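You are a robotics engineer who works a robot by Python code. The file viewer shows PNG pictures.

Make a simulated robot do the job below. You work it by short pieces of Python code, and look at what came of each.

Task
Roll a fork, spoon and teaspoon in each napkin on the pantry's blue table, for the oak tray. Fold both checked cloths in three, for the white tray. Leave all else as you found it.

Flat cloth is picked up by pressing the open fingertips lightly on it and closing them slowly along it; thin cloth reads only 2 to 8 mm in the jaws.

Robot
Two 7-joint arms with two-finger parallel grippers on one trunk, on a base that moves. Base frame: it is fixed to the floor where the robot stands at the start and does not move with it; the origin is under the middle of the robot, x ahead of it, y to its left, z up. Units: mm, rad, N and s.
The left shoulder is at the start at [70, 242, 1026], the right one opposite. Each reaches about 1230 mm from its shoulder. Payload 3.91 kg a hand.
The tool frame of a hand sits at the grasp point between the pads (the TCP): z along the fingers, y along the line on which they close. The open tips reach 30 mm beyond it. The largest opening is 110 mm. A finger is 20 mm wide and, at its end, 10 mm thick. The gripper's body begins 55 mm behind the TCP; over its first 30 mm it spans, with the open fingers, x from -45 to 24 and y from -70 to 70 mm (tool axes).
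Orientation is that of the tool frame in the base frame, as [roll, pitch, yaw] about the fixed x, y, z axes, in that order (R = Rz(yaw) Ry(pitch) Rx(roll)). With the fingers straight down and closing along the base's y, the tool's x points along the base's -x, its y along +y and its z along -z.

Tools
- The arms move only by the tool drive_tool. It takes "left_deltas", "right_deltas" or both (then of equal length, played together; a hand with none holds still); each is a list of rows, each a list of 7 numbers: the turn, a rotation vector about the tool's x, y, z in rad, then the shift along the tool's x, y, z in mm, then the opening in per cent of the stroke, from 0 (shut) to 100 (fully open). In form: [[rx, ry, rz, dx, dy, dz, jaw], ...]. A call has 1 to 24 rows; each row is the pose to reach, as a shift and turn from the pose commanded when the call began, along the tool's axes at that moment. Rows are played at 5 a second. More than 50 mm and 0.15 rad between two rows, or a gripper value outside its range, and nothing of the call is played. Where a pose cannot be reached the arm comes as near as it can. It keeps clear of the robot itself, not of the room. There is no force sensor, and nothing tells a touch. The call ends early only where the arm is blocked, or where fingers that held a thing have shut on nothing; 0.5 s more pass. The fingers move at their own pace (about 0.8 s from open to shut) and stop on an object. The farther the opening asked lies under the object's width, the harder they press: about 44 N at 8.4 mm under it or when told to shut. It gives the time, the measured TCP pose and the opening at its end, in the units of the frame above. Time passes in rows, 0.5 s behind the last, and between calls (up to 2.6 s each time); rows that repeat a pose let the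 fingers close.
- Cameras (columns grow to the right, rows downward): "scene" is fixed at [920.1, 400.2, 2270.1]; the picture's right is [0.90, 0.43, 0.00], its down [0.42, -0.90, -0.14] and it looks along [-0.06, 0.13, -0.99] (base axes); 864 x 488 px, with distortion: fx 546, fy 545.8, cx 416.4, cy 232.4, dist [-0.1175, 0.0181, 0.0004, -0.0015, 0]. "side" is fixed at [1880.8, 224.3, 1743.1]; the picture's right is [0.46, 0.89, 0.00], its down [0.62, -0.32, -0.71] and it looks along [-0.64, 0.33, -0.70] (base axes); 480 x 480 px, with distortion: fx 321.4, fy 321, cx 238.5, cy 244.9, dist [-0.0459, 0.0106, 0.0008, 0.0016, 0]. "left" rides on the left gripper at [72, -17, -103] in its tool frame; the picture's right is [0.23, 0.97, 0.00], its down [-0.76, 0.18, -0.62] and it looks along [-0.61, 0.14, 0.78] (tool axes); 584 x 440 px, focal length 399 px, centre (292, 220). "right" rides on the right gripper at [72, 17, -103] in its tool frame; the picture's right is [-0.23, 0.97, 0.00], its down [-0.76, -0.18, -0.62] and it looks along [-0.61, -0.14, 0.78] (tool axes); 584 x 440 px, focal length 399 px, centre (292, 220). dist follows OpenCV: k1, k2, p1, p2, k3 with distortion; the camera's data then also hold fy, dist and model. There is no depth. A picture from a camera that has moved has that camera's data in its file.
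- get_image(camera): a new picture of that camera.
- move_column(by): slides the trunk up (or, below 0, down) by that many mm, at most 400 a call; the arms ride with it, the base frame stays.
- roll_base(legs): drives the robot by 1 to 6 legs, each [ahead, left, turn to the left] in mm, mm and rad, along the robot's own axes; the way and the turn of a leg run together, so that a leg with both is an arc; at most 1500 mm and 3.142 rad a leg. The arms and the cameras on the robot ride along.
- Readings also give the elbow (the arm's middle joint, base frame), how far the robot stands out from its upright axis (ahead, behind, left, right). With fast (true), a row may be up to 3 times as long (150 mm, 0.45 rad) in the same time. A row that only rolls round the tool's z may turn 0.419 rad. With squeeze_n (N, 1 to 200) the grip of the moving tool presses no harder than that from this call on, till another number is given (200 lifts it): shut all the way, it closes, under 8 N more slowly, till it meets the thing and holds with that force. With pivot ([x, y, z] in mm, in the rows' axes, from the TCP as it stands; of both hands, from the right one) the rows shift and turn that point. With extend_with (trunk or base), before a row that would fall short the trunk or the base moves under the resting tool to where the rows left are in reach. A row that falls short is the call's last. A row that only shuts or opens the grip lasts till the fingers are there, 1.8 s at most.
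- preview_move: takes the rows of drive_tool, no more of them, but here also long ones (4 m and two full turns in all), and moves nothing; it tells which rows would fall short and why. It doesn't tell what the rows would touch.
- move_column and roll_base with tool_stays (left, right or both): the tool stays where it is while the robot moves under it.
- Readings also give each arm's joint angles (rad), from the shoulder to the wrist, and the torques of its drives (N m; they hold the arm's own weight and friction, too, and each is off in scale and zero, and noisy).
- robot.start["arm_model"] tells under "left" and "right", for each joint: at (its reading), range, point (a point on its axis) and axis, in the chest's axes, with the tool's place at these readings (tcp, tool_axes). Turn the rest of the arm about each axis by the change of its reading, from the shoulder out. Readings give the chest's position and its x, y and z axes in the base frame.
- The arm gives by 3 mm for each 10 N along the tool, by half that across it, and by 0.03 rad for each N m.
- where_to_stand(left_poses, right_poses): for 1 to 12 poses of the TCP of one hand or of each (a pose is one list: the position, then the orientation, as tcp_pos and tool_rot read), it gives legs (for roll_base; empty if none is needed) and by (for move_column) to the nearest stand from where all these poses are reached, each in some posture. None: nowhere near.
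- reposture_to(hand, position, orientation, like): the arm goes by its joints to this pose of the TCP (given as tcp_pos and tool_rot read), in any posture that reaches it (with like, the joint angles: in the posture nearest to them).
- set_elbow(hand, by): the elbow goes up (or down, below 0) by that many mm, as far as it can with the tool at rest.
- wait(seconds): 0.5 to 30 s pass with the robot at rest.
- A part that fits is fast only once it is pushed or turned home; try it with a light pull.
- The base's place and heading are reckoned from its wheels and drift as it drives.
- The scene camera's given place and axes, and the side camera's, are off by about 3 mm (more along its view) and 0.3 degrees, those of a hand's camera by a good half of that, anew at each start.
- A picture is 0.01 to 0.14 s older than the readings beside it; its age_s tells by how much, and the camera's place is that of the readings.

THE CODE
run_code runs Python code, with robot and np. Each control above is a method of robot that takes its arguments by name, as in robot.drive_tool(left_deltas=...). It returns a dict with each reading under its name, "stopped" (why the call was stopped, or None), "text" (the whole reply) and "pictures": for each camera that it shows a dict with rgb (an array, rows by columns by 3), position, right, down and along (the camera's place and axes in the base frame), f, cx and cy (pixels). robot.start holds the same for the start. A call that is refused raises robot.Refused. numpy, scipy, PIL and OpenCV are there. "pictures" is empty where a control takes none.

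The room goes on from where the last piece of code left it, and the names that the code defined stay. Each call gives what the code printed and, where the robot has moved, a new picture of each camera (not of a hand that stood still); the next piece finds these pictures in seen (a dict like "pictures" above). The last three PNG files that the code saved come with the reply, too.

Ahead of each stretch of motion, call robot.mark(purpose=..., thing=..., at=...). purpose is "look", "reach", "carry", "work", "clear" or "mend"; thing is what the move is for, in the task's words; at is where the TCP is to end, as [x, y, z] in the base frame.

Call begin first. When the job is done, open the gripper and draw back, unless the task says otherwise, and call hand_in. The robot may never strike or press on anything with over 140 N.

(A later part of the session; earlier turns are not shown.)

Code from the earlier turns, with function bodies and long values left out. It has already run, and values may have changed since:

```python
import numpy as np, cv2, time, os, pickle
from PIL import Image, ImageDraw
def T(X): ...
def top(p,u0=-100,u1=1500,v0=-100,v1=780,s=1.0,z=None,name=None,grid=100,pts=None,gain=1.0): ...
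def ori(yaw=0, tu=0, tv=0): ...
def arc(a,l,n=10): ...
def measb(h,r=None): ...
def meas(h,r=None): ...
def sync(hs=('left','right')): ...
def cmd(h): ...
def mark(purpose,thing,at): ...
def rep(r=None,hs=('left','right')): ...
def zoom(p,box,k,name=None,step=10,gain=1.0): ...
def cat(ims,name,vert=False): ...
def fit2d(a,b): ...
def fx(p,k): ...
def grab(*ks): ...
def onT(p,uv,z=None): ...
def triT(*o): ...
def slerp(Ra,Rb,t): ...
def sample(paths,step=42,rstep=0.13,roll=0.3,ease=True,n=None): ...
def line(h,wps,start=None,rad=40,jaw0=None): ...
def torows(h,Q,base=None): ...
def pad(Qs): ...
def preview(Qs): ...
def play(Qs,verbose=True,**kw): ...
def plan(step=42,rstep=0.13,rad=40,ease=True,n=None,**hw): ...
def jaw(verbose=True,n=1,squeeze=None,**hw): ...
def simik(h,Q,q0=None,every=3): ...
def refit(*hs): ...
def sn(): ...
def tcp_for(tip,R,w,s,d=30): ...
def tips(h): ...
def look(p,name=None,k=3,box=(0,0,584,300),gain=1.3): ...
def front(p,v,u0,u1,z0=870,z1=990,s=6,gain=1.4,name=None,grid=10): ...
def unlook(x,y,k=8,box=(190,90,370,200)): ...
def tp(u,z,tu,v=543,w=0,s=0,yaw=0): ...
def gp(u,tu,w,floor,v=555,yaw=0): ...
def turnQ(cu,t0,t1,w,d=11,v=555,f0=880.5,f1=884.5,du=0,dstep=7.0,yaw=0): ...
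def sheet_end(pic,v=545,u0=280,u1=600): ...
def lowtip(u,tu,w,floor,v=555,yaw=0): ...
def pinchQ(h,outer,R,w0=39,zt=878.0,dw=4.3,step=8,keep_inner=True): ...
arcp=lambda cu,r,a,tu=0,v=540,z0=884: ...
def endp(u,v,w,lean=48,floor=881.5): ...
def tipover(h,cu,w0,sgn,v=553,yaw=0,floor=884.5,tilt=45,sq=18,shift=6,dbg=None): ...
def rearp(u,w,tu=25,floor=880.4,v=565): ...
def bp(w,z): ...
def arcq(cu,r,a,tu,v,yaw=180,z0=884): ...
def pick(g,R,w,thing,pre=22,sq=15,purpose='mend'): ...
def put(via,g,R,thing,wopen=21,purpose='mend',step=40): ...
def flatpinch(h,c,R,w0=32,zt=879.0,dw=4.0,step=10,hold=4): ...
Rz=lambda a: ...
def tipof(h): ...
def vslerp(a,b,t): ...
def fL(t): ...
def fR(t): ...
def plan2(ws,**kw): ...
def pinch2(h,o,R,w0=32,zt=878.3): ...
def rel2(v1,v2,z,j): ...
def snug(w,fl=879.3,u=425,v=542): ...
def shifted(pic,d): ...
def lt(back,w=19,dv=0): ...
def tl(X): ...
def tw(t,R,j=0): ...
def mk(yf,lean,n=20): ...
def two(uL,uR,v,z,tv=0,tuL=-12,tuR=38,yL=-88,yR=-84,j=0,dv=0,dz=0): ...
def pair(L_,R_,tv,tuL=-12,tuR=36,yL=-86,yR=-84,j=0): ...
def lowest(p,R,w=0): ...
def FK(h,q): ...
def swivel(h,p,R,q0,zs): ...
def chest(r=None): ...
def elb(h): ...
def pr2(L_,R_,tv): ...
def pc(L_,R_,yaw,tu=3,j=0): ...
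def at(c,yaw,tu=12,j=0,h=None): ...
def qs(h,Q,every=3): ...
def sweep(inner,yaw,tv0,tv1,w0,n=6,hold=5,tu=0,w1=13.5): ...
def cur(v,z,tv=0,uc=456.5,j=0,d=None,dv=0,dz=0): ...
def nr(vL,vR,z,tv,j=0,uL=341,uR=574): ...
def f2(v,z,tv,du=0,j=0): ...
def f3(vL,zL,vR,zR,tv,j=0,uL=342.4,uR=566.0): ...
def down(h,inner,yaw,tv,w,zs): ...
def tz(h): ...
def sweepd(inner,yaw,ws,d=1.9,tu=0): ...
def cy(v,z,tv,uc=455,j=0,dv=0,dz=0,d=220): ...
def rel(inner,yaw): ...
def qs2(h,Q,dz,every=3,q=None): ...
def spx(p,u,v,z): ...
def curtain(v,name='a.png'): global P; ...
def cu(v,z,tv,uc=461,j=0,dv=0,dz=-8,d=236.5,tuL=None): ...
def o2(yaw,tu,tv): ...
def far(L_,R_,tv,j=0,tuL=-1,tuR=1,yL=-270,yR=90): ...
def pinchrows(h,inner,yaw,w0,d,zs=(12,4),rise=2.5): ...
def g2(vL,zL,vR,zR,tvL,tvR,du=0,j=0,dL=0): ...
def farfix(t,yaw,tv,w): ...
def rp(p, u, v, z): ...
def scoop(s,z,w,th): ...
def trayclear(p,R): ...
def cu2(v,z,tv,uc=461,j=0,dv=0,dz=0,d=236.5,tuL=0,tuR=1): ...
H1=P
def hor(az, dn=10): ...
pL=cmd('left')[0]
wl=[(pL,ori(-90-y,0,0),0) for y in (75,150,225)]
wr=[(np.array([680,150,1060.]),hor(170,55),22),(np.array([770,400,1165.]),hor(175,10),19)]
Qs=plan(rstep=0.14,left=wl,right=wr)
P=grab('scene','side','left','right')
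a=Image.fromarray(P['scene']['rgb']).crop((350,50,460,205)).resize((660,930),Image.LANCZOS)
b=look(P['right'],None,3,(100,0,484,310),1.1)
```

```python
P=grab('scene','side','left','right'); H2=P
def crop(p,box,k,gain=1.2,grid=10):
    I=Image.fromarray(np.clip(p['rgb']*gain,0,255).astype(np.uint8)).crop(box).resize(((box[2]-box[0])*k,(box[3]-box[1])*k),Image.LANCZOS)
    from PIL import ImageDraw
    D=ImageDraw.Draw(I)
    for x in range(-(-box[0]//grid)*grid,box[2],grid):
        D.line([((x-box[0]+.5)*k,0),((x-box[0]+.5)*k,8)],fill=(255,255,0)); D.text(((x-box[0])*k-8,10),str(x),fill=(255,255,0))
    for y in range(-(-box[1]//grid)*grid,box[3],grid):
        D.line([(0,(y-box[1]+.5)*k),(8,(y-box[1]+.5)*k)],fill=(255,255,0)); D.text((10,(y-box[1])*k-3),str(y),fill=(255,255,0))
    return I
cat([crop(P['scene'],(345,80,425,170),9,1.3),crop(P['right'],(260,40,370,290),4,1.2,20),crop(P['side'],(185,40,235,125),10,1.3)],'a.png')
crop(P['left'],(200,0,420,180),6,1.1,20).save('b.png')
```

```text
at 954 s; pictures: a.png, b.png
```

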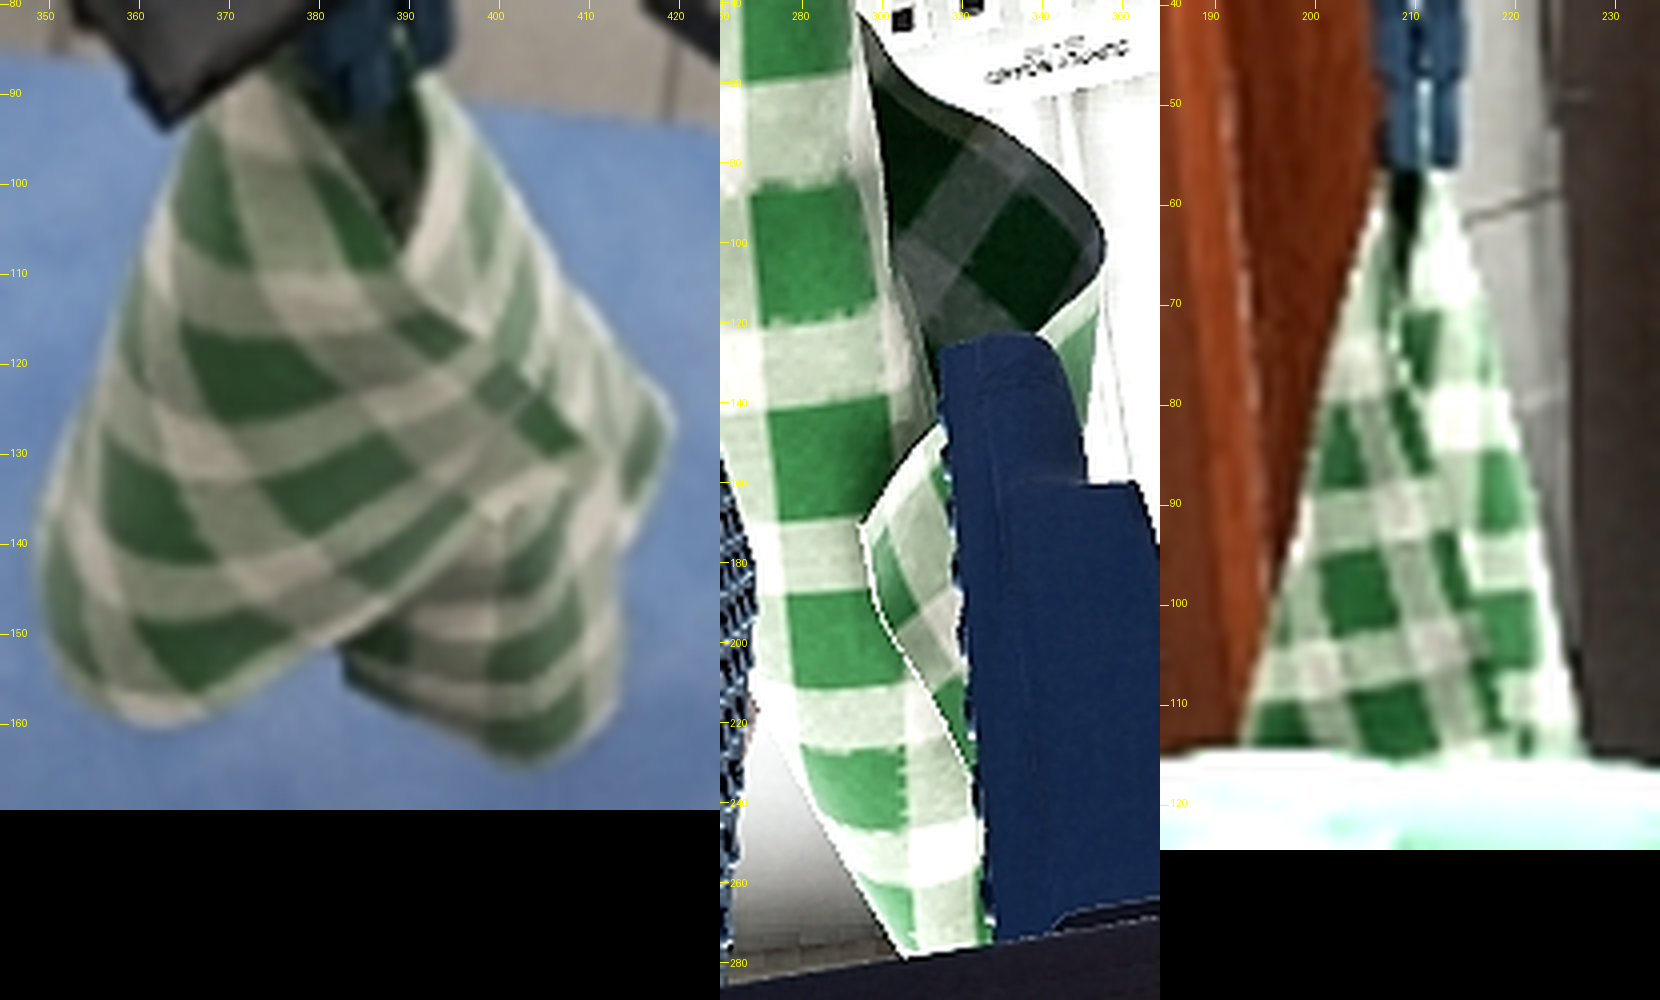

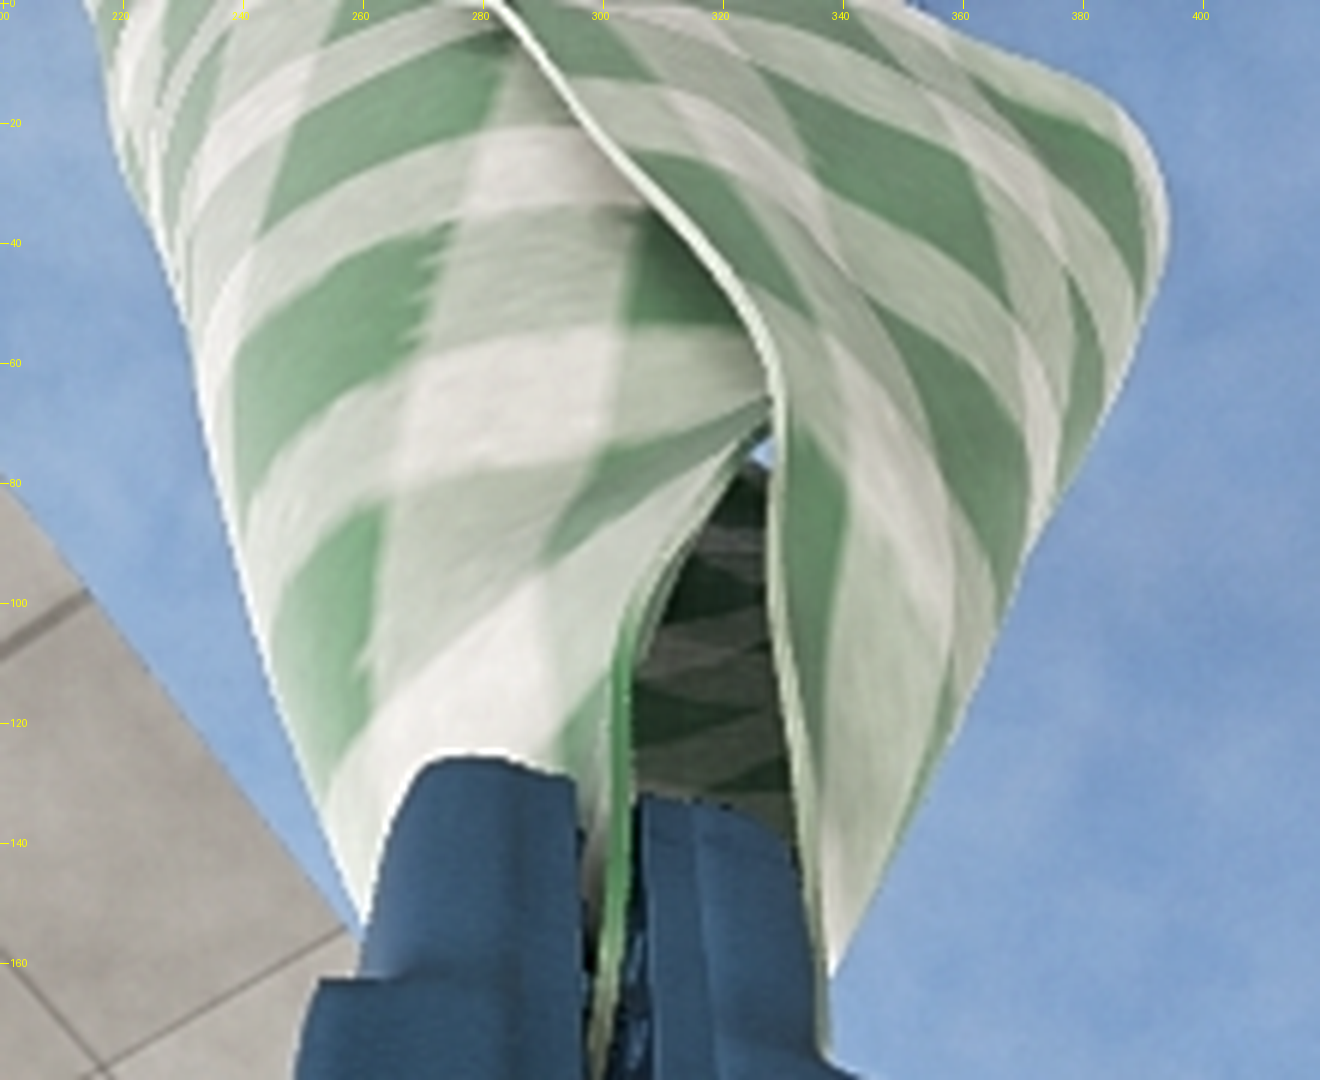

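View /workdir/runs/start0/a.png

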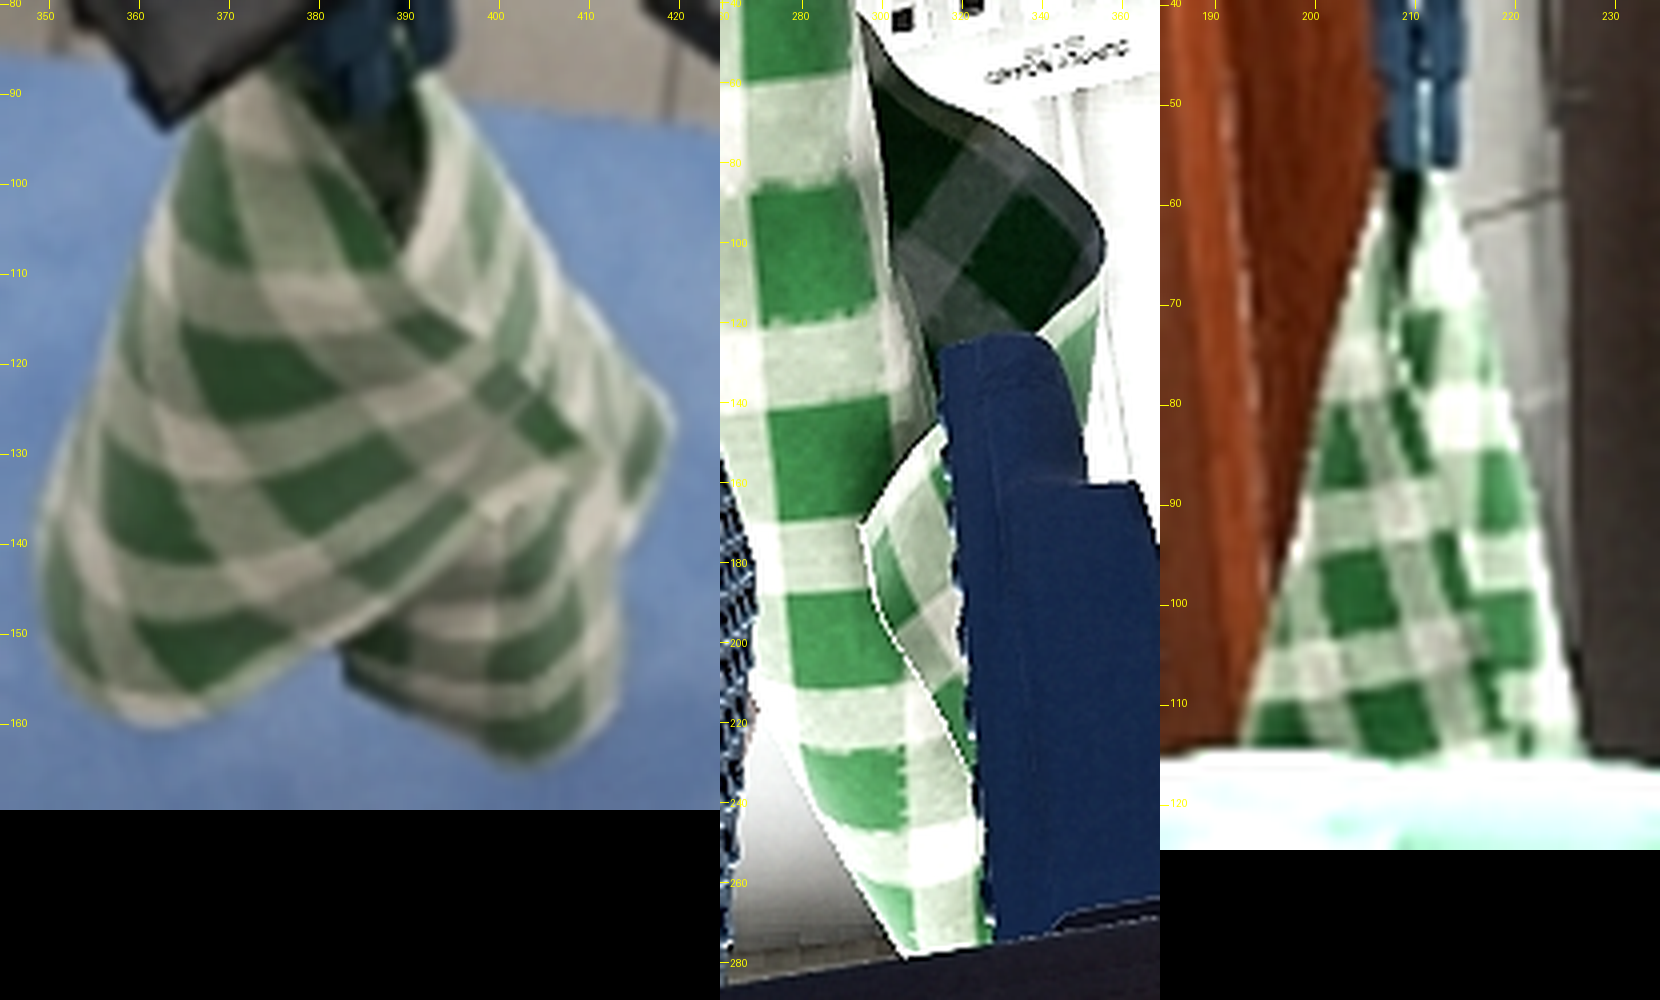

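View /workdir/runs/start0/b.png

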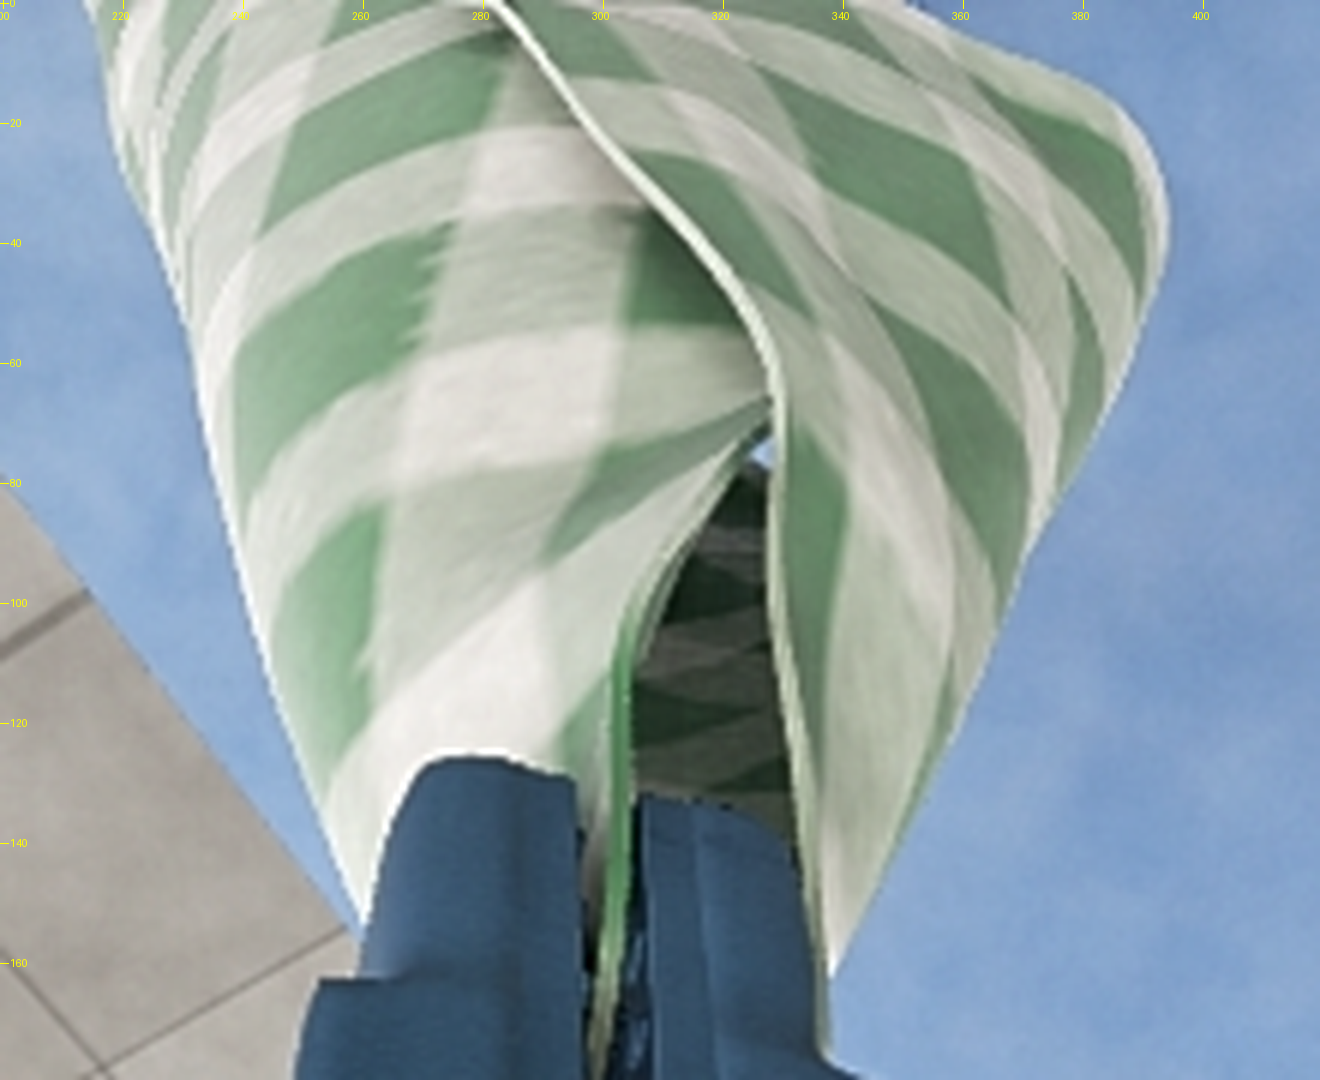

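```python
S,Rr,Lf=P['scene'],P['right'],P['left']
for n,a,b in [('Q',(294.7,170.3),(410,130.5)),('g_lo',(296,175),(409,128.8)),('g_up',(302,199),(404,122.5)),('g2lo',(312,216),(402,119.5)),('long32',(312,154),(397.5,134)),('bulge',(355,100),(362,160.5))]:
    print(n,triT((Rr,a),(S,b)))
print(tipof('left'),T(Rr['position']))
```

```text
Q (array([ 545.73,  446.62, 1242.34]), [0.6, 0.6])
g_lo (array([ 543.54,  447.42, 1248.19]), [1.0, 1.0])
g_up (array([ 534.29,  449.05, 1277.87]), [0.8, 0.8])
g2lo (array([ 530.96,  445.15, 1300.69]), [2.1, 2.1])
long32 (array([ 521.36,  434.56, 1239.43]), [3.6, 3.6])
bulge (array([ 456.1 ,  384.89, 1211.02]), [0.4, 0.4])
[ 500.  450. 1440.] [ 883.69  372.59 1111.1 ]
at 954 s; pictures: none, as the robot has not moved
```

```python
cat([crop(H1['scene'],(370,140,440,205),10,1.3),crop(H1['side'],(195,145,240,185),16,1.2)],'a.png')
print(triT((H1['scene'],(399.5,195)),(H1['side'],(217.5,176))))
# zoomed red pattern for comparison
top(P['scene'],280,660,0,260,3,z=889,name='b.png',grid=50)
```

```text
(array([543.86, 392.8 , 989.45]), [29.2, 29.2])
at 954 s; pictures: a.png, b.png
```

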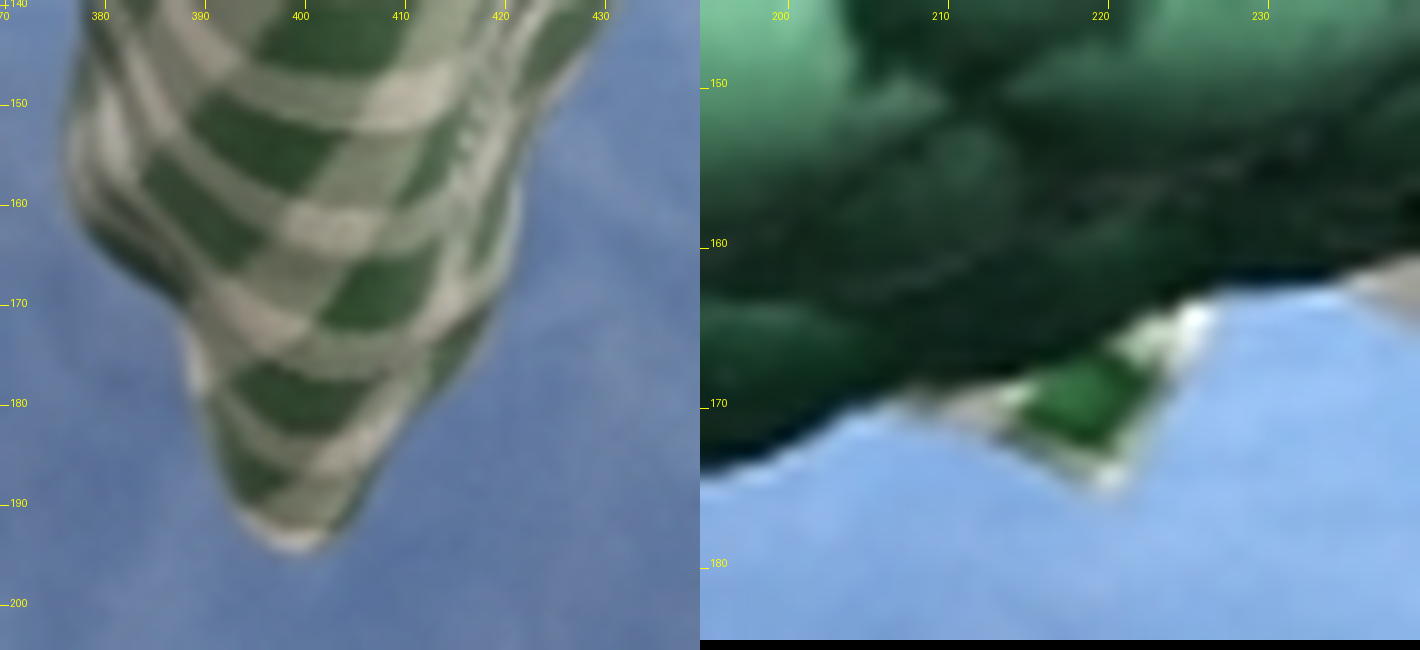

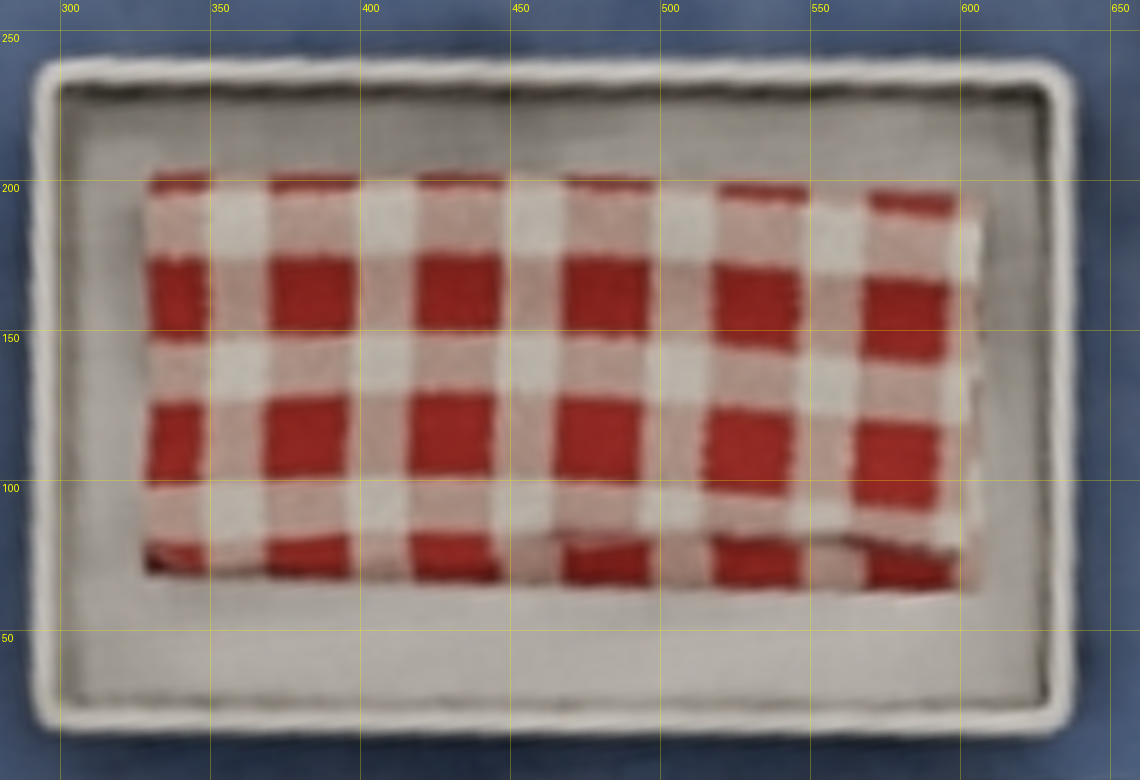

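```python
def frame(zdir,xdir):
    z=np.array(zdir,float); z/=np.linalg.norm(z); x=np.array(xdir,float); x-=z*(x@z); x/=np.linalg.norm(x)
    return np.c_[x,np.cross(z,x),z]
Qc=np.array([545.7,446.6,1242.3]); up=np.array([-0.31,0.06,0.95])
Rq=frame((-0.84,-0.48,-0.24),-up); print(Rq.round(2))
edge=Qc+19*up
pre=edge-Rq[:,2]*(60+30)
Qs=plan(right=[(pre,Rq,26)])
qs('right',Qs['right'],1); print(pre); r=preview(Qs)
```

```text
[[ 0.31  0.44 -0.84]
 [-0.06 -0.87 -0.48]
 [-0.95  0.2  -0.24]]
right 0 [ 728.  409. 1169.] [ 1.65  0.77 -2.23  1.78  0.5   0.64  0.79] 0.0 0.0 [1270.  149. 1495.]
right 1 [ 702.  421. 1188.] [ 1.68  0.7  -2.24  1.73  0.42  0.71  0.92] 0.0 0.0 [1240.  174. 1513.]
right 2 [ 677.  433. 1207.] [ 1.71  0.63 -2.23  1.66  0.35  0.8   1.05] 0.0 0.0 [1209.  195. 1527.]
right 3 [ 652.  446. 1226.] [ 1.72  0.56 -2.21  1.58  0.29  0.89  1.15] 0.0 0.0 [1177.  215. 1536.]
right 4 [ 627.  458. 1246.] [ 1.72  0.49 -2.18  1.49  0.24  1.    1.25] 0.0 0.0 [1143.  232. 1540.]
right 5 [ 603.  470. 1265.] [ 1.72  0.42 -2.15  1.4   0.2   1.12  1.34] 0.0 0.0 [1108.  248. 1541.]
right 6 [ 590.  477. 1275.] [ 1.71  0.39 -2.12  1.34  0.16  1.18  1.39] 0.0 0.0 [1091.  255. 1537.]
[ 615.65  491.08 1282.02]
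every row is in reach
at 954 s; pictures: scene, side
```

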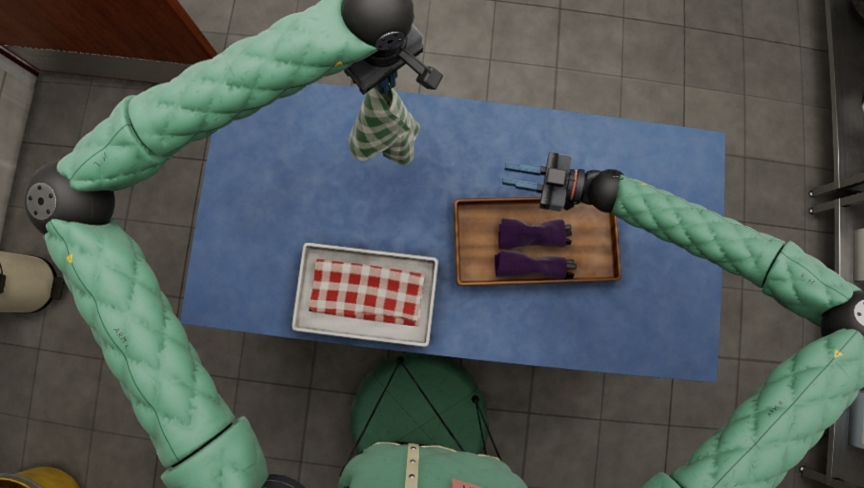

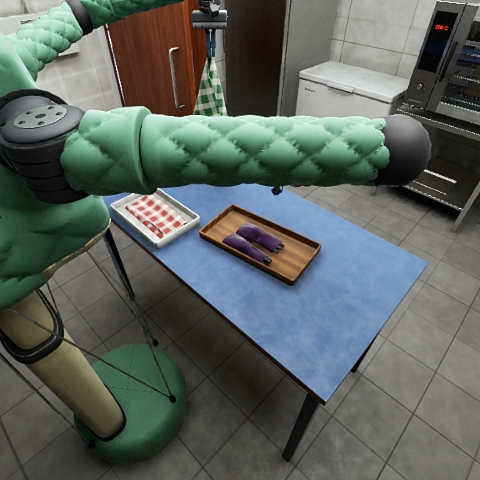

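```python
play(Qs)
P=grab('scene','side','left','right'); H3=P
cat([crop(P['right'],(130,0,450,290),4,1.0,20),crop(P['scene'],(345,80,445,170),7,1.3)],'a.png')
```

```text
t 956.6 stopped None chest [ 655.67 -307.84 1490.1 ]
  right [ 616.37  491.7  1280.9 ] grip 24.4 off [ 0.72  0.62 -1.12] 0.006 q [ 1.75  0.39 -2.17  1.38  0.21  1.17  1.35] elb [1090.  243. 1559.]
at 958 s; pictures: scene, right, side, a.png
```

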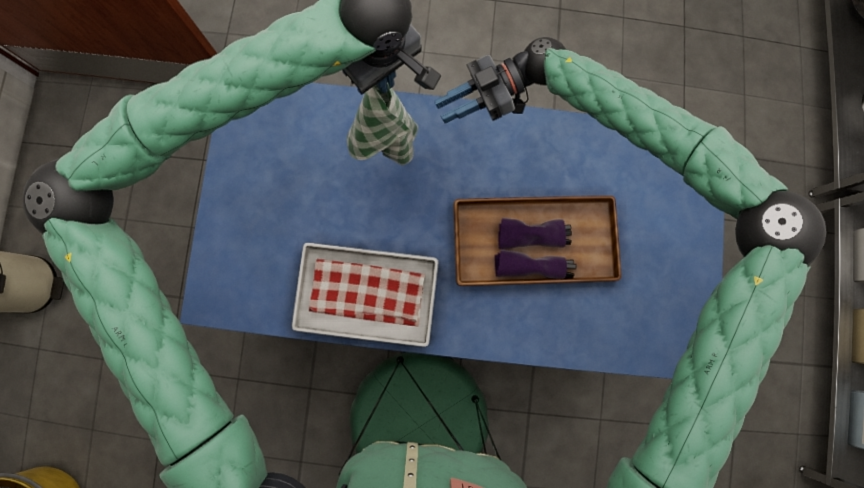

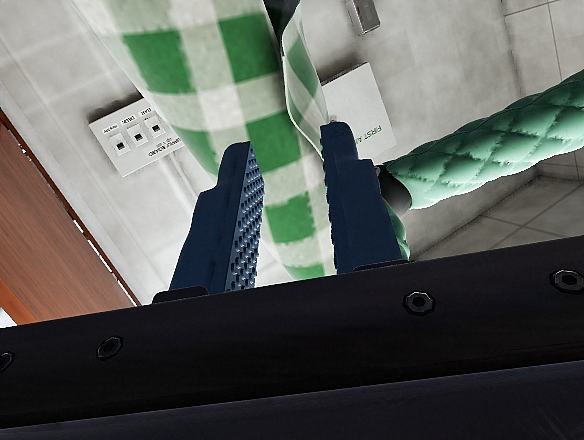

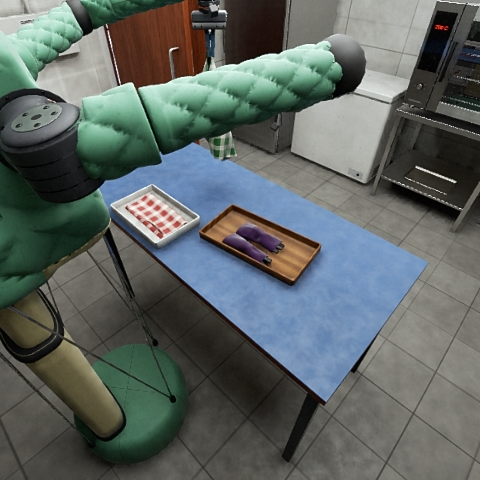

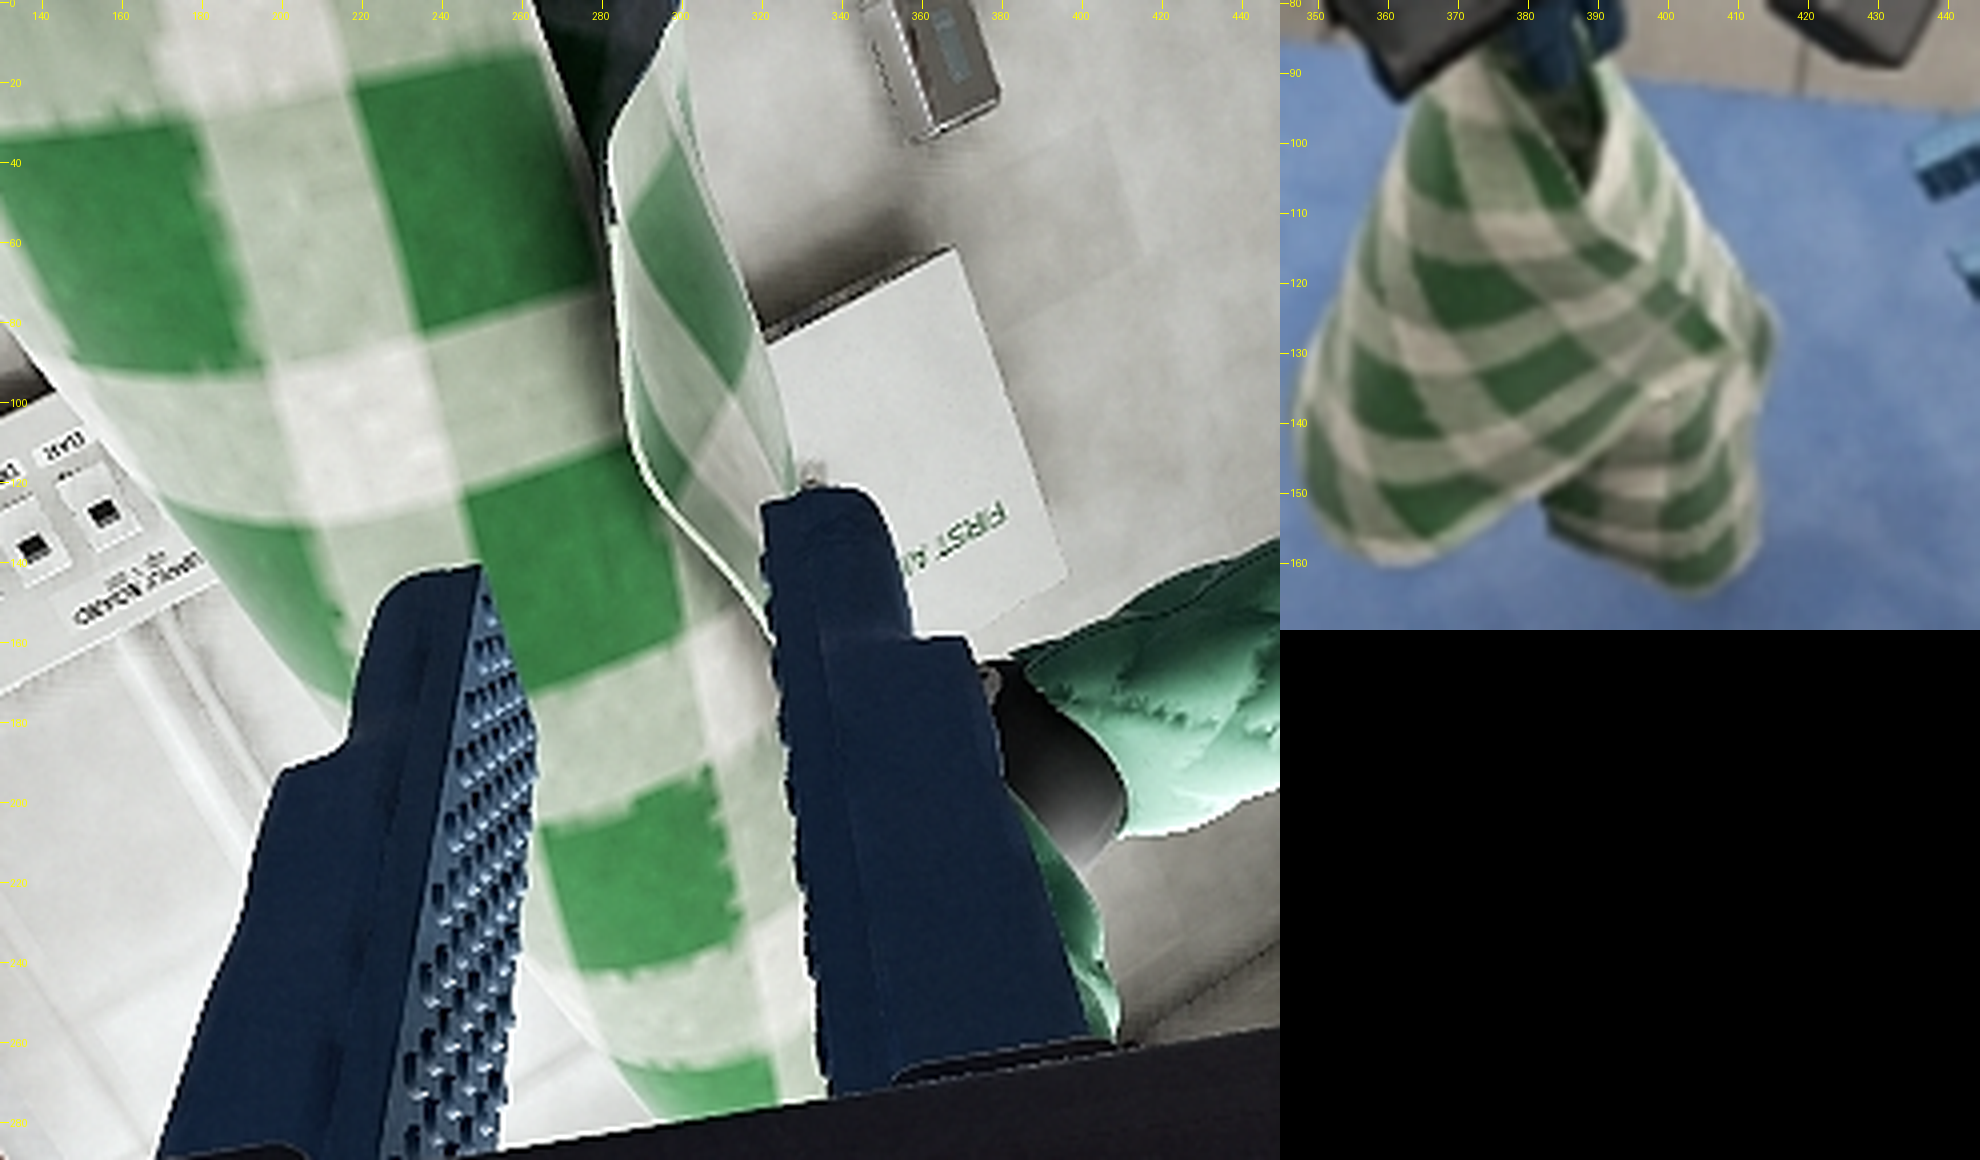

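```python
R2,R3=H2['right'],H3['right']
pts={'Q':((294.7,170.3),(283.3,57)),'g_up':((302,199),(292,118)),'g_in_up':((309,191),(305,111)),'g_in_lo':((301.5,172),(287,80)),'l32':((313.5,156),(286.5,54)),
 't1':((271,141),(218,22)),'t2':((302,138),(262,13)),'t3':((274,170),(234,84)),'t5':((277,188),(245,124)),'t7':((279,212),(259,174)),'t8':((305,210),(301,158)),'t9':((280,226),(264,206)),'t10':((304,225),(308,190)),'t11':((285,244),(275,242)),'t12':((306,246),(316,236))}
pm,Rm=meas('right')[:2]
tipm=pm+30*Rm[:,2]
for n,(a,b) in pts.items():
    X,e=triT((R2,a),(R3,b)); print(n,X.round(1),e,'tool',(Rm.T@(X-tipm)).round(1))
print(triT((R3,(283.3,57)),(H3['scene'],(409,130.7))))
```

```text
Q [ 543.5  446.6 1242.8] [0.2, 0.2] tool [16.7 -0.1 62.2]
g_up [ 534.   449.8 1274.3] [3.5, 3.5] tool [-16.3  -0.7  61.2]
g_in_up [ 527.9  441.1 1272.6] [0.5, 0.5] tool [-15.9   4.   70.9]
g_in_lo [ 526.7  443.7 1253.1] [0.8, 0.8] tool [ 2.  -2.8 75.4]
l32 [ 512.7  431.8 1242.8] [0.7, 0.7] tool [ 8.2 -0.6 95.4]
t1 [ 529.6  464.8 1215.8] [0.2, 0.2] tool [ 36.9 -27.5  71.8]
t2 [ 519.9  438.  1220.3] [1.1, 1.1] tool [31.4 -7.5 91.7]
t3 [ 528.4  470.1 1244.4] [0.6, 0.6] tool [  9.  -27.   63.4]
t5 [ 525.   473.1 1264.8] [1.0, 1.0] tool [-11.5 -27.   60. ]
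t7 [ 523.9  478.1 1292.1] [1.2, 1.2] tool [-38.2 -26.3  51.9]
t8 [ 520.1  451.4 1296.5] [0.8, 0.8] tool [-41.8  -3.7  66.9]
t9 [ 518.7  482.8 1311.4] [1.5, 1.5] tool [-58.3 -28.8  49.4]
t10 [ 520.3  456.  1314.7] [0.1, 0.1] tool [-59.2  -4.   60.1]
t11 [ 511.1  485.3 1338.4] [2.4, 2.4] tool [-86.5 -28.9  48.1]
t12 [ 512.1  461.5 1346.5] [0.1, 0.1] tool [-92.4  -5.9  56.7]
(array([ 543.93,  446.69, 1242.56]), [0.2, 0.2])
at 958 s; pictures: none, as the robot has not moved
```

```python
pc,Rc=cmd('right'); T0=(tipm.copy(),Rm.copy()); offs=pc-pm
def rel(x,y,z,w): return (T0[0]+T0[1]@np.array([x,y,z-30.])+offs*0.5,Rc,w)
Q=[rel(0,1,10,20),rel(0,3,30,19),rel(0,4,48,19),rel(0,4,60,19),rel(0,4.5,68,19)]
mark('reach','green checked cloth (second corner)',tuple(Q[-1][0]))
play({'right':Q})
P=grab('scene','right'); H4=P
cat([crop(P['right'],(180,0,420,290),4,1.1,20),crop(P['scene'],(365,80,465,170),8,1.3)],'a.png')
```

```text
t 959.7 stopped None chest [ 655.62 -308.25 1490.1 ]
  right [ 561.61  455.16 1265.4 ] grip 19.0 off [ 1.08  0.2  -0.61] 0.008 q [ 1.72  0.35 -2.15  1.45  0.22  1.05  1.34] elb [1071.  251. 1550.]
at 960 s; pictures: scene, right, side, a.png
```

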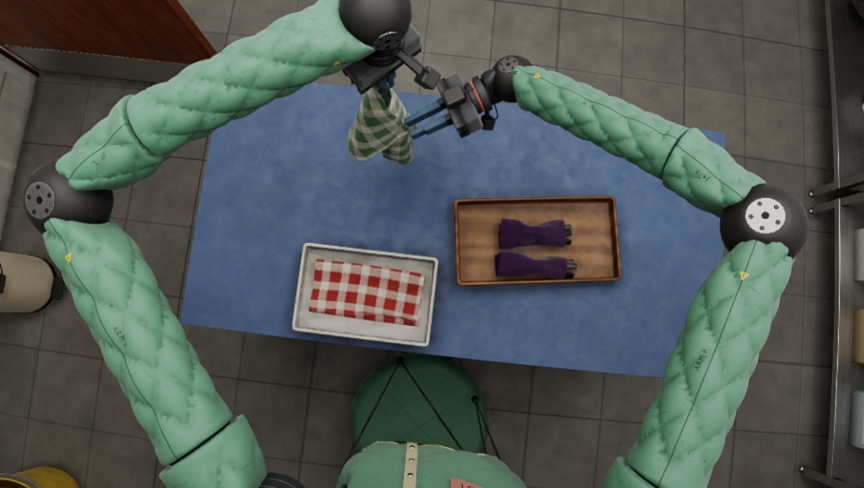

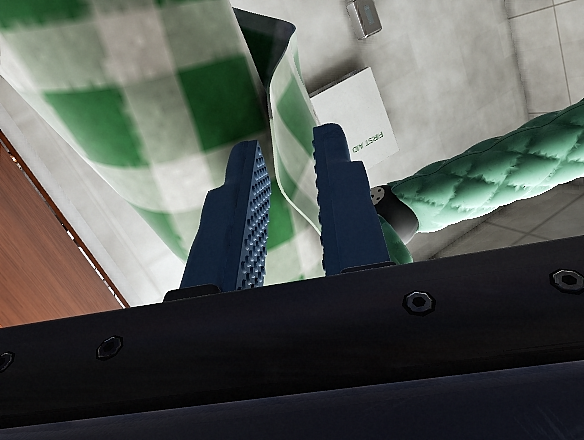

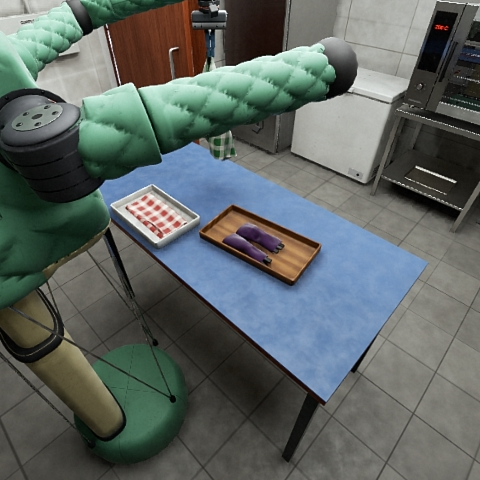

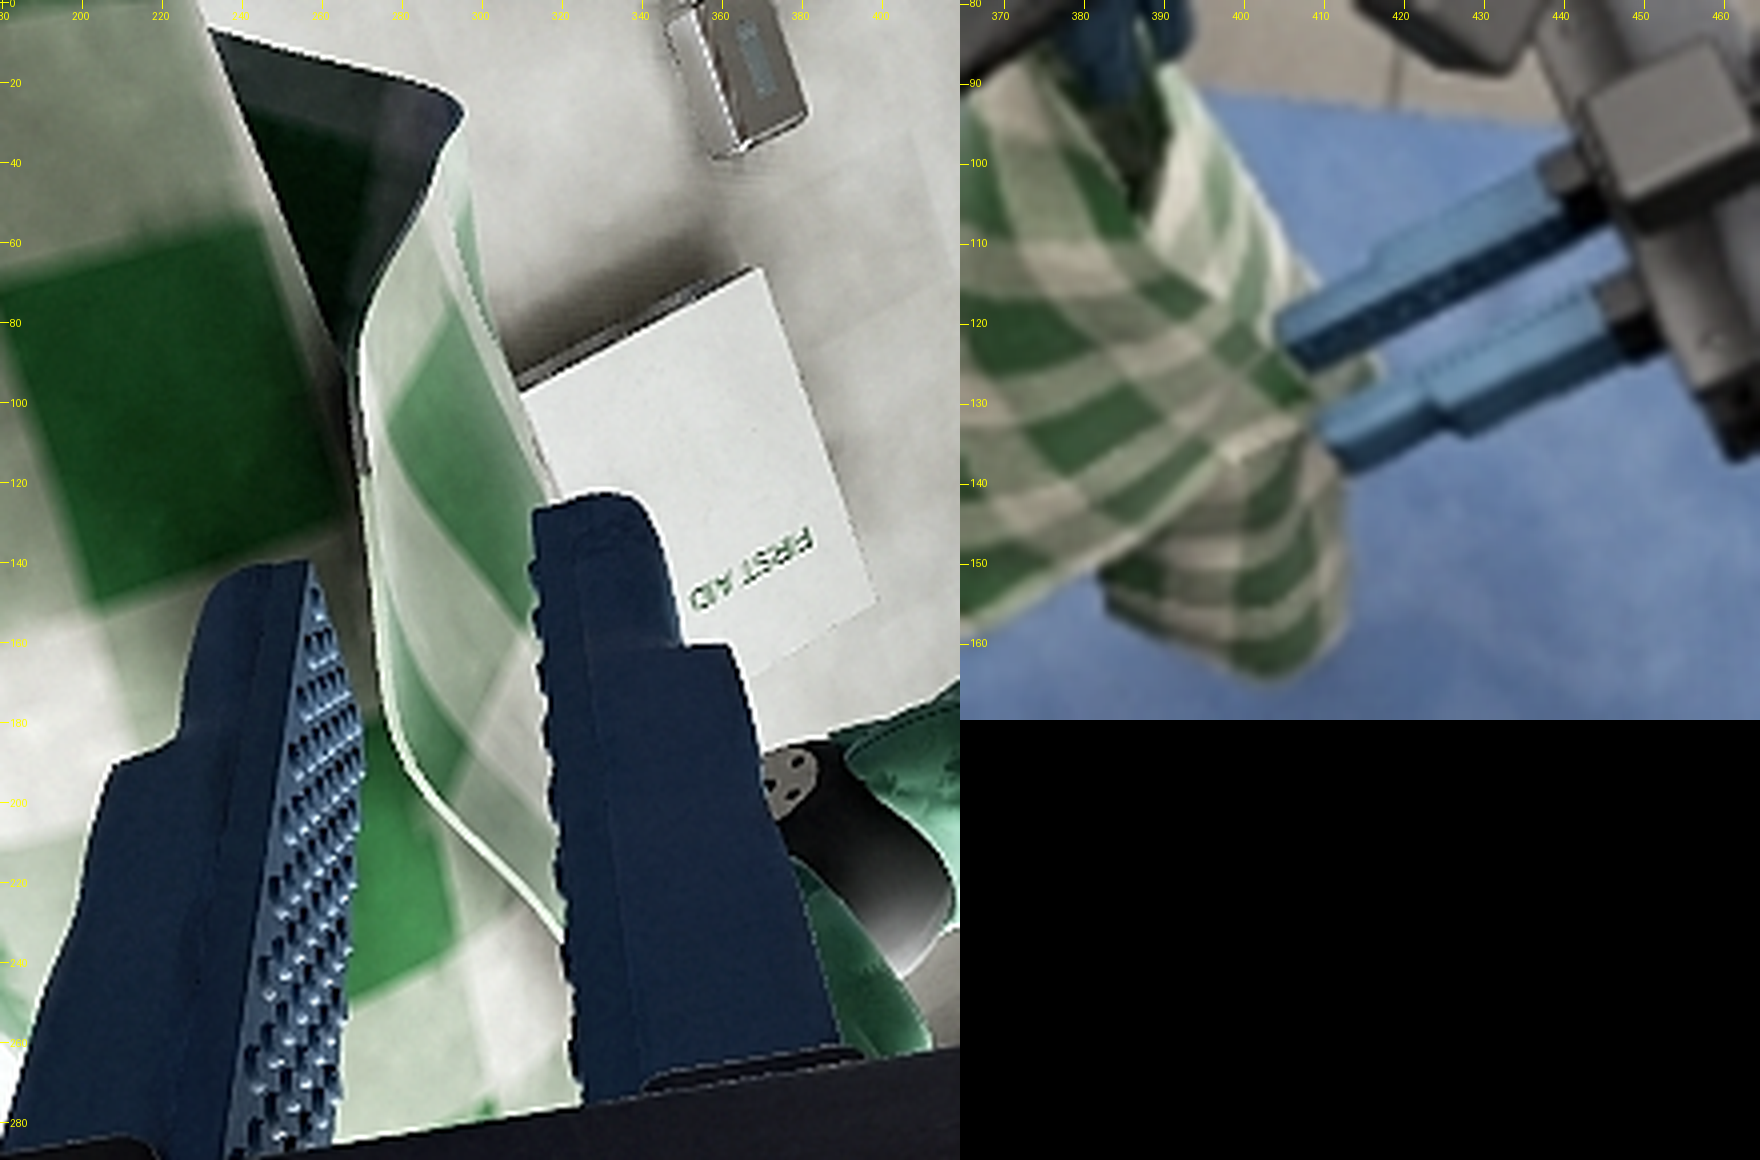

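```python
X,e=triT((R3,(283.3,57)),(H4['right'],(270.5,118)),(H4['scene'],(409,130.7)))
pm,Rm=meas('right')[:2]; print(X,e,(Rm.T@(X-pm-30*Rm[:,2])).round(1))
Q=[rel(0,6,74,19),rel(0,8,80,19),rel(0,9,84,19)]
play({'right':Q})
P=grab('scene','right'); H5=P
cat([crop(P['right'],(180,0,420,290),4,1.1,20),crop(P['scene'],(365,80,465,170),8,1.3)],'a.png')
```

```text
[ 543.99  446.24 1242.42] [0.7, 0.9, 0.3] [17.  -4.5 -5.3]
t 960.7 stopped None chest [ 655.46 -308.41 1490.1 ]
  right [ 550.86  443.8  1262.9 ] grip 19.0 off [ 1.88  0.43 -0.18] 0.007 q [ 1.72  0.35 -2.14  1.47  0.22  1.02  1.34] elb [1068.  252. 1549.]
at 962 s; pictures: scene, right, side, a.png
```

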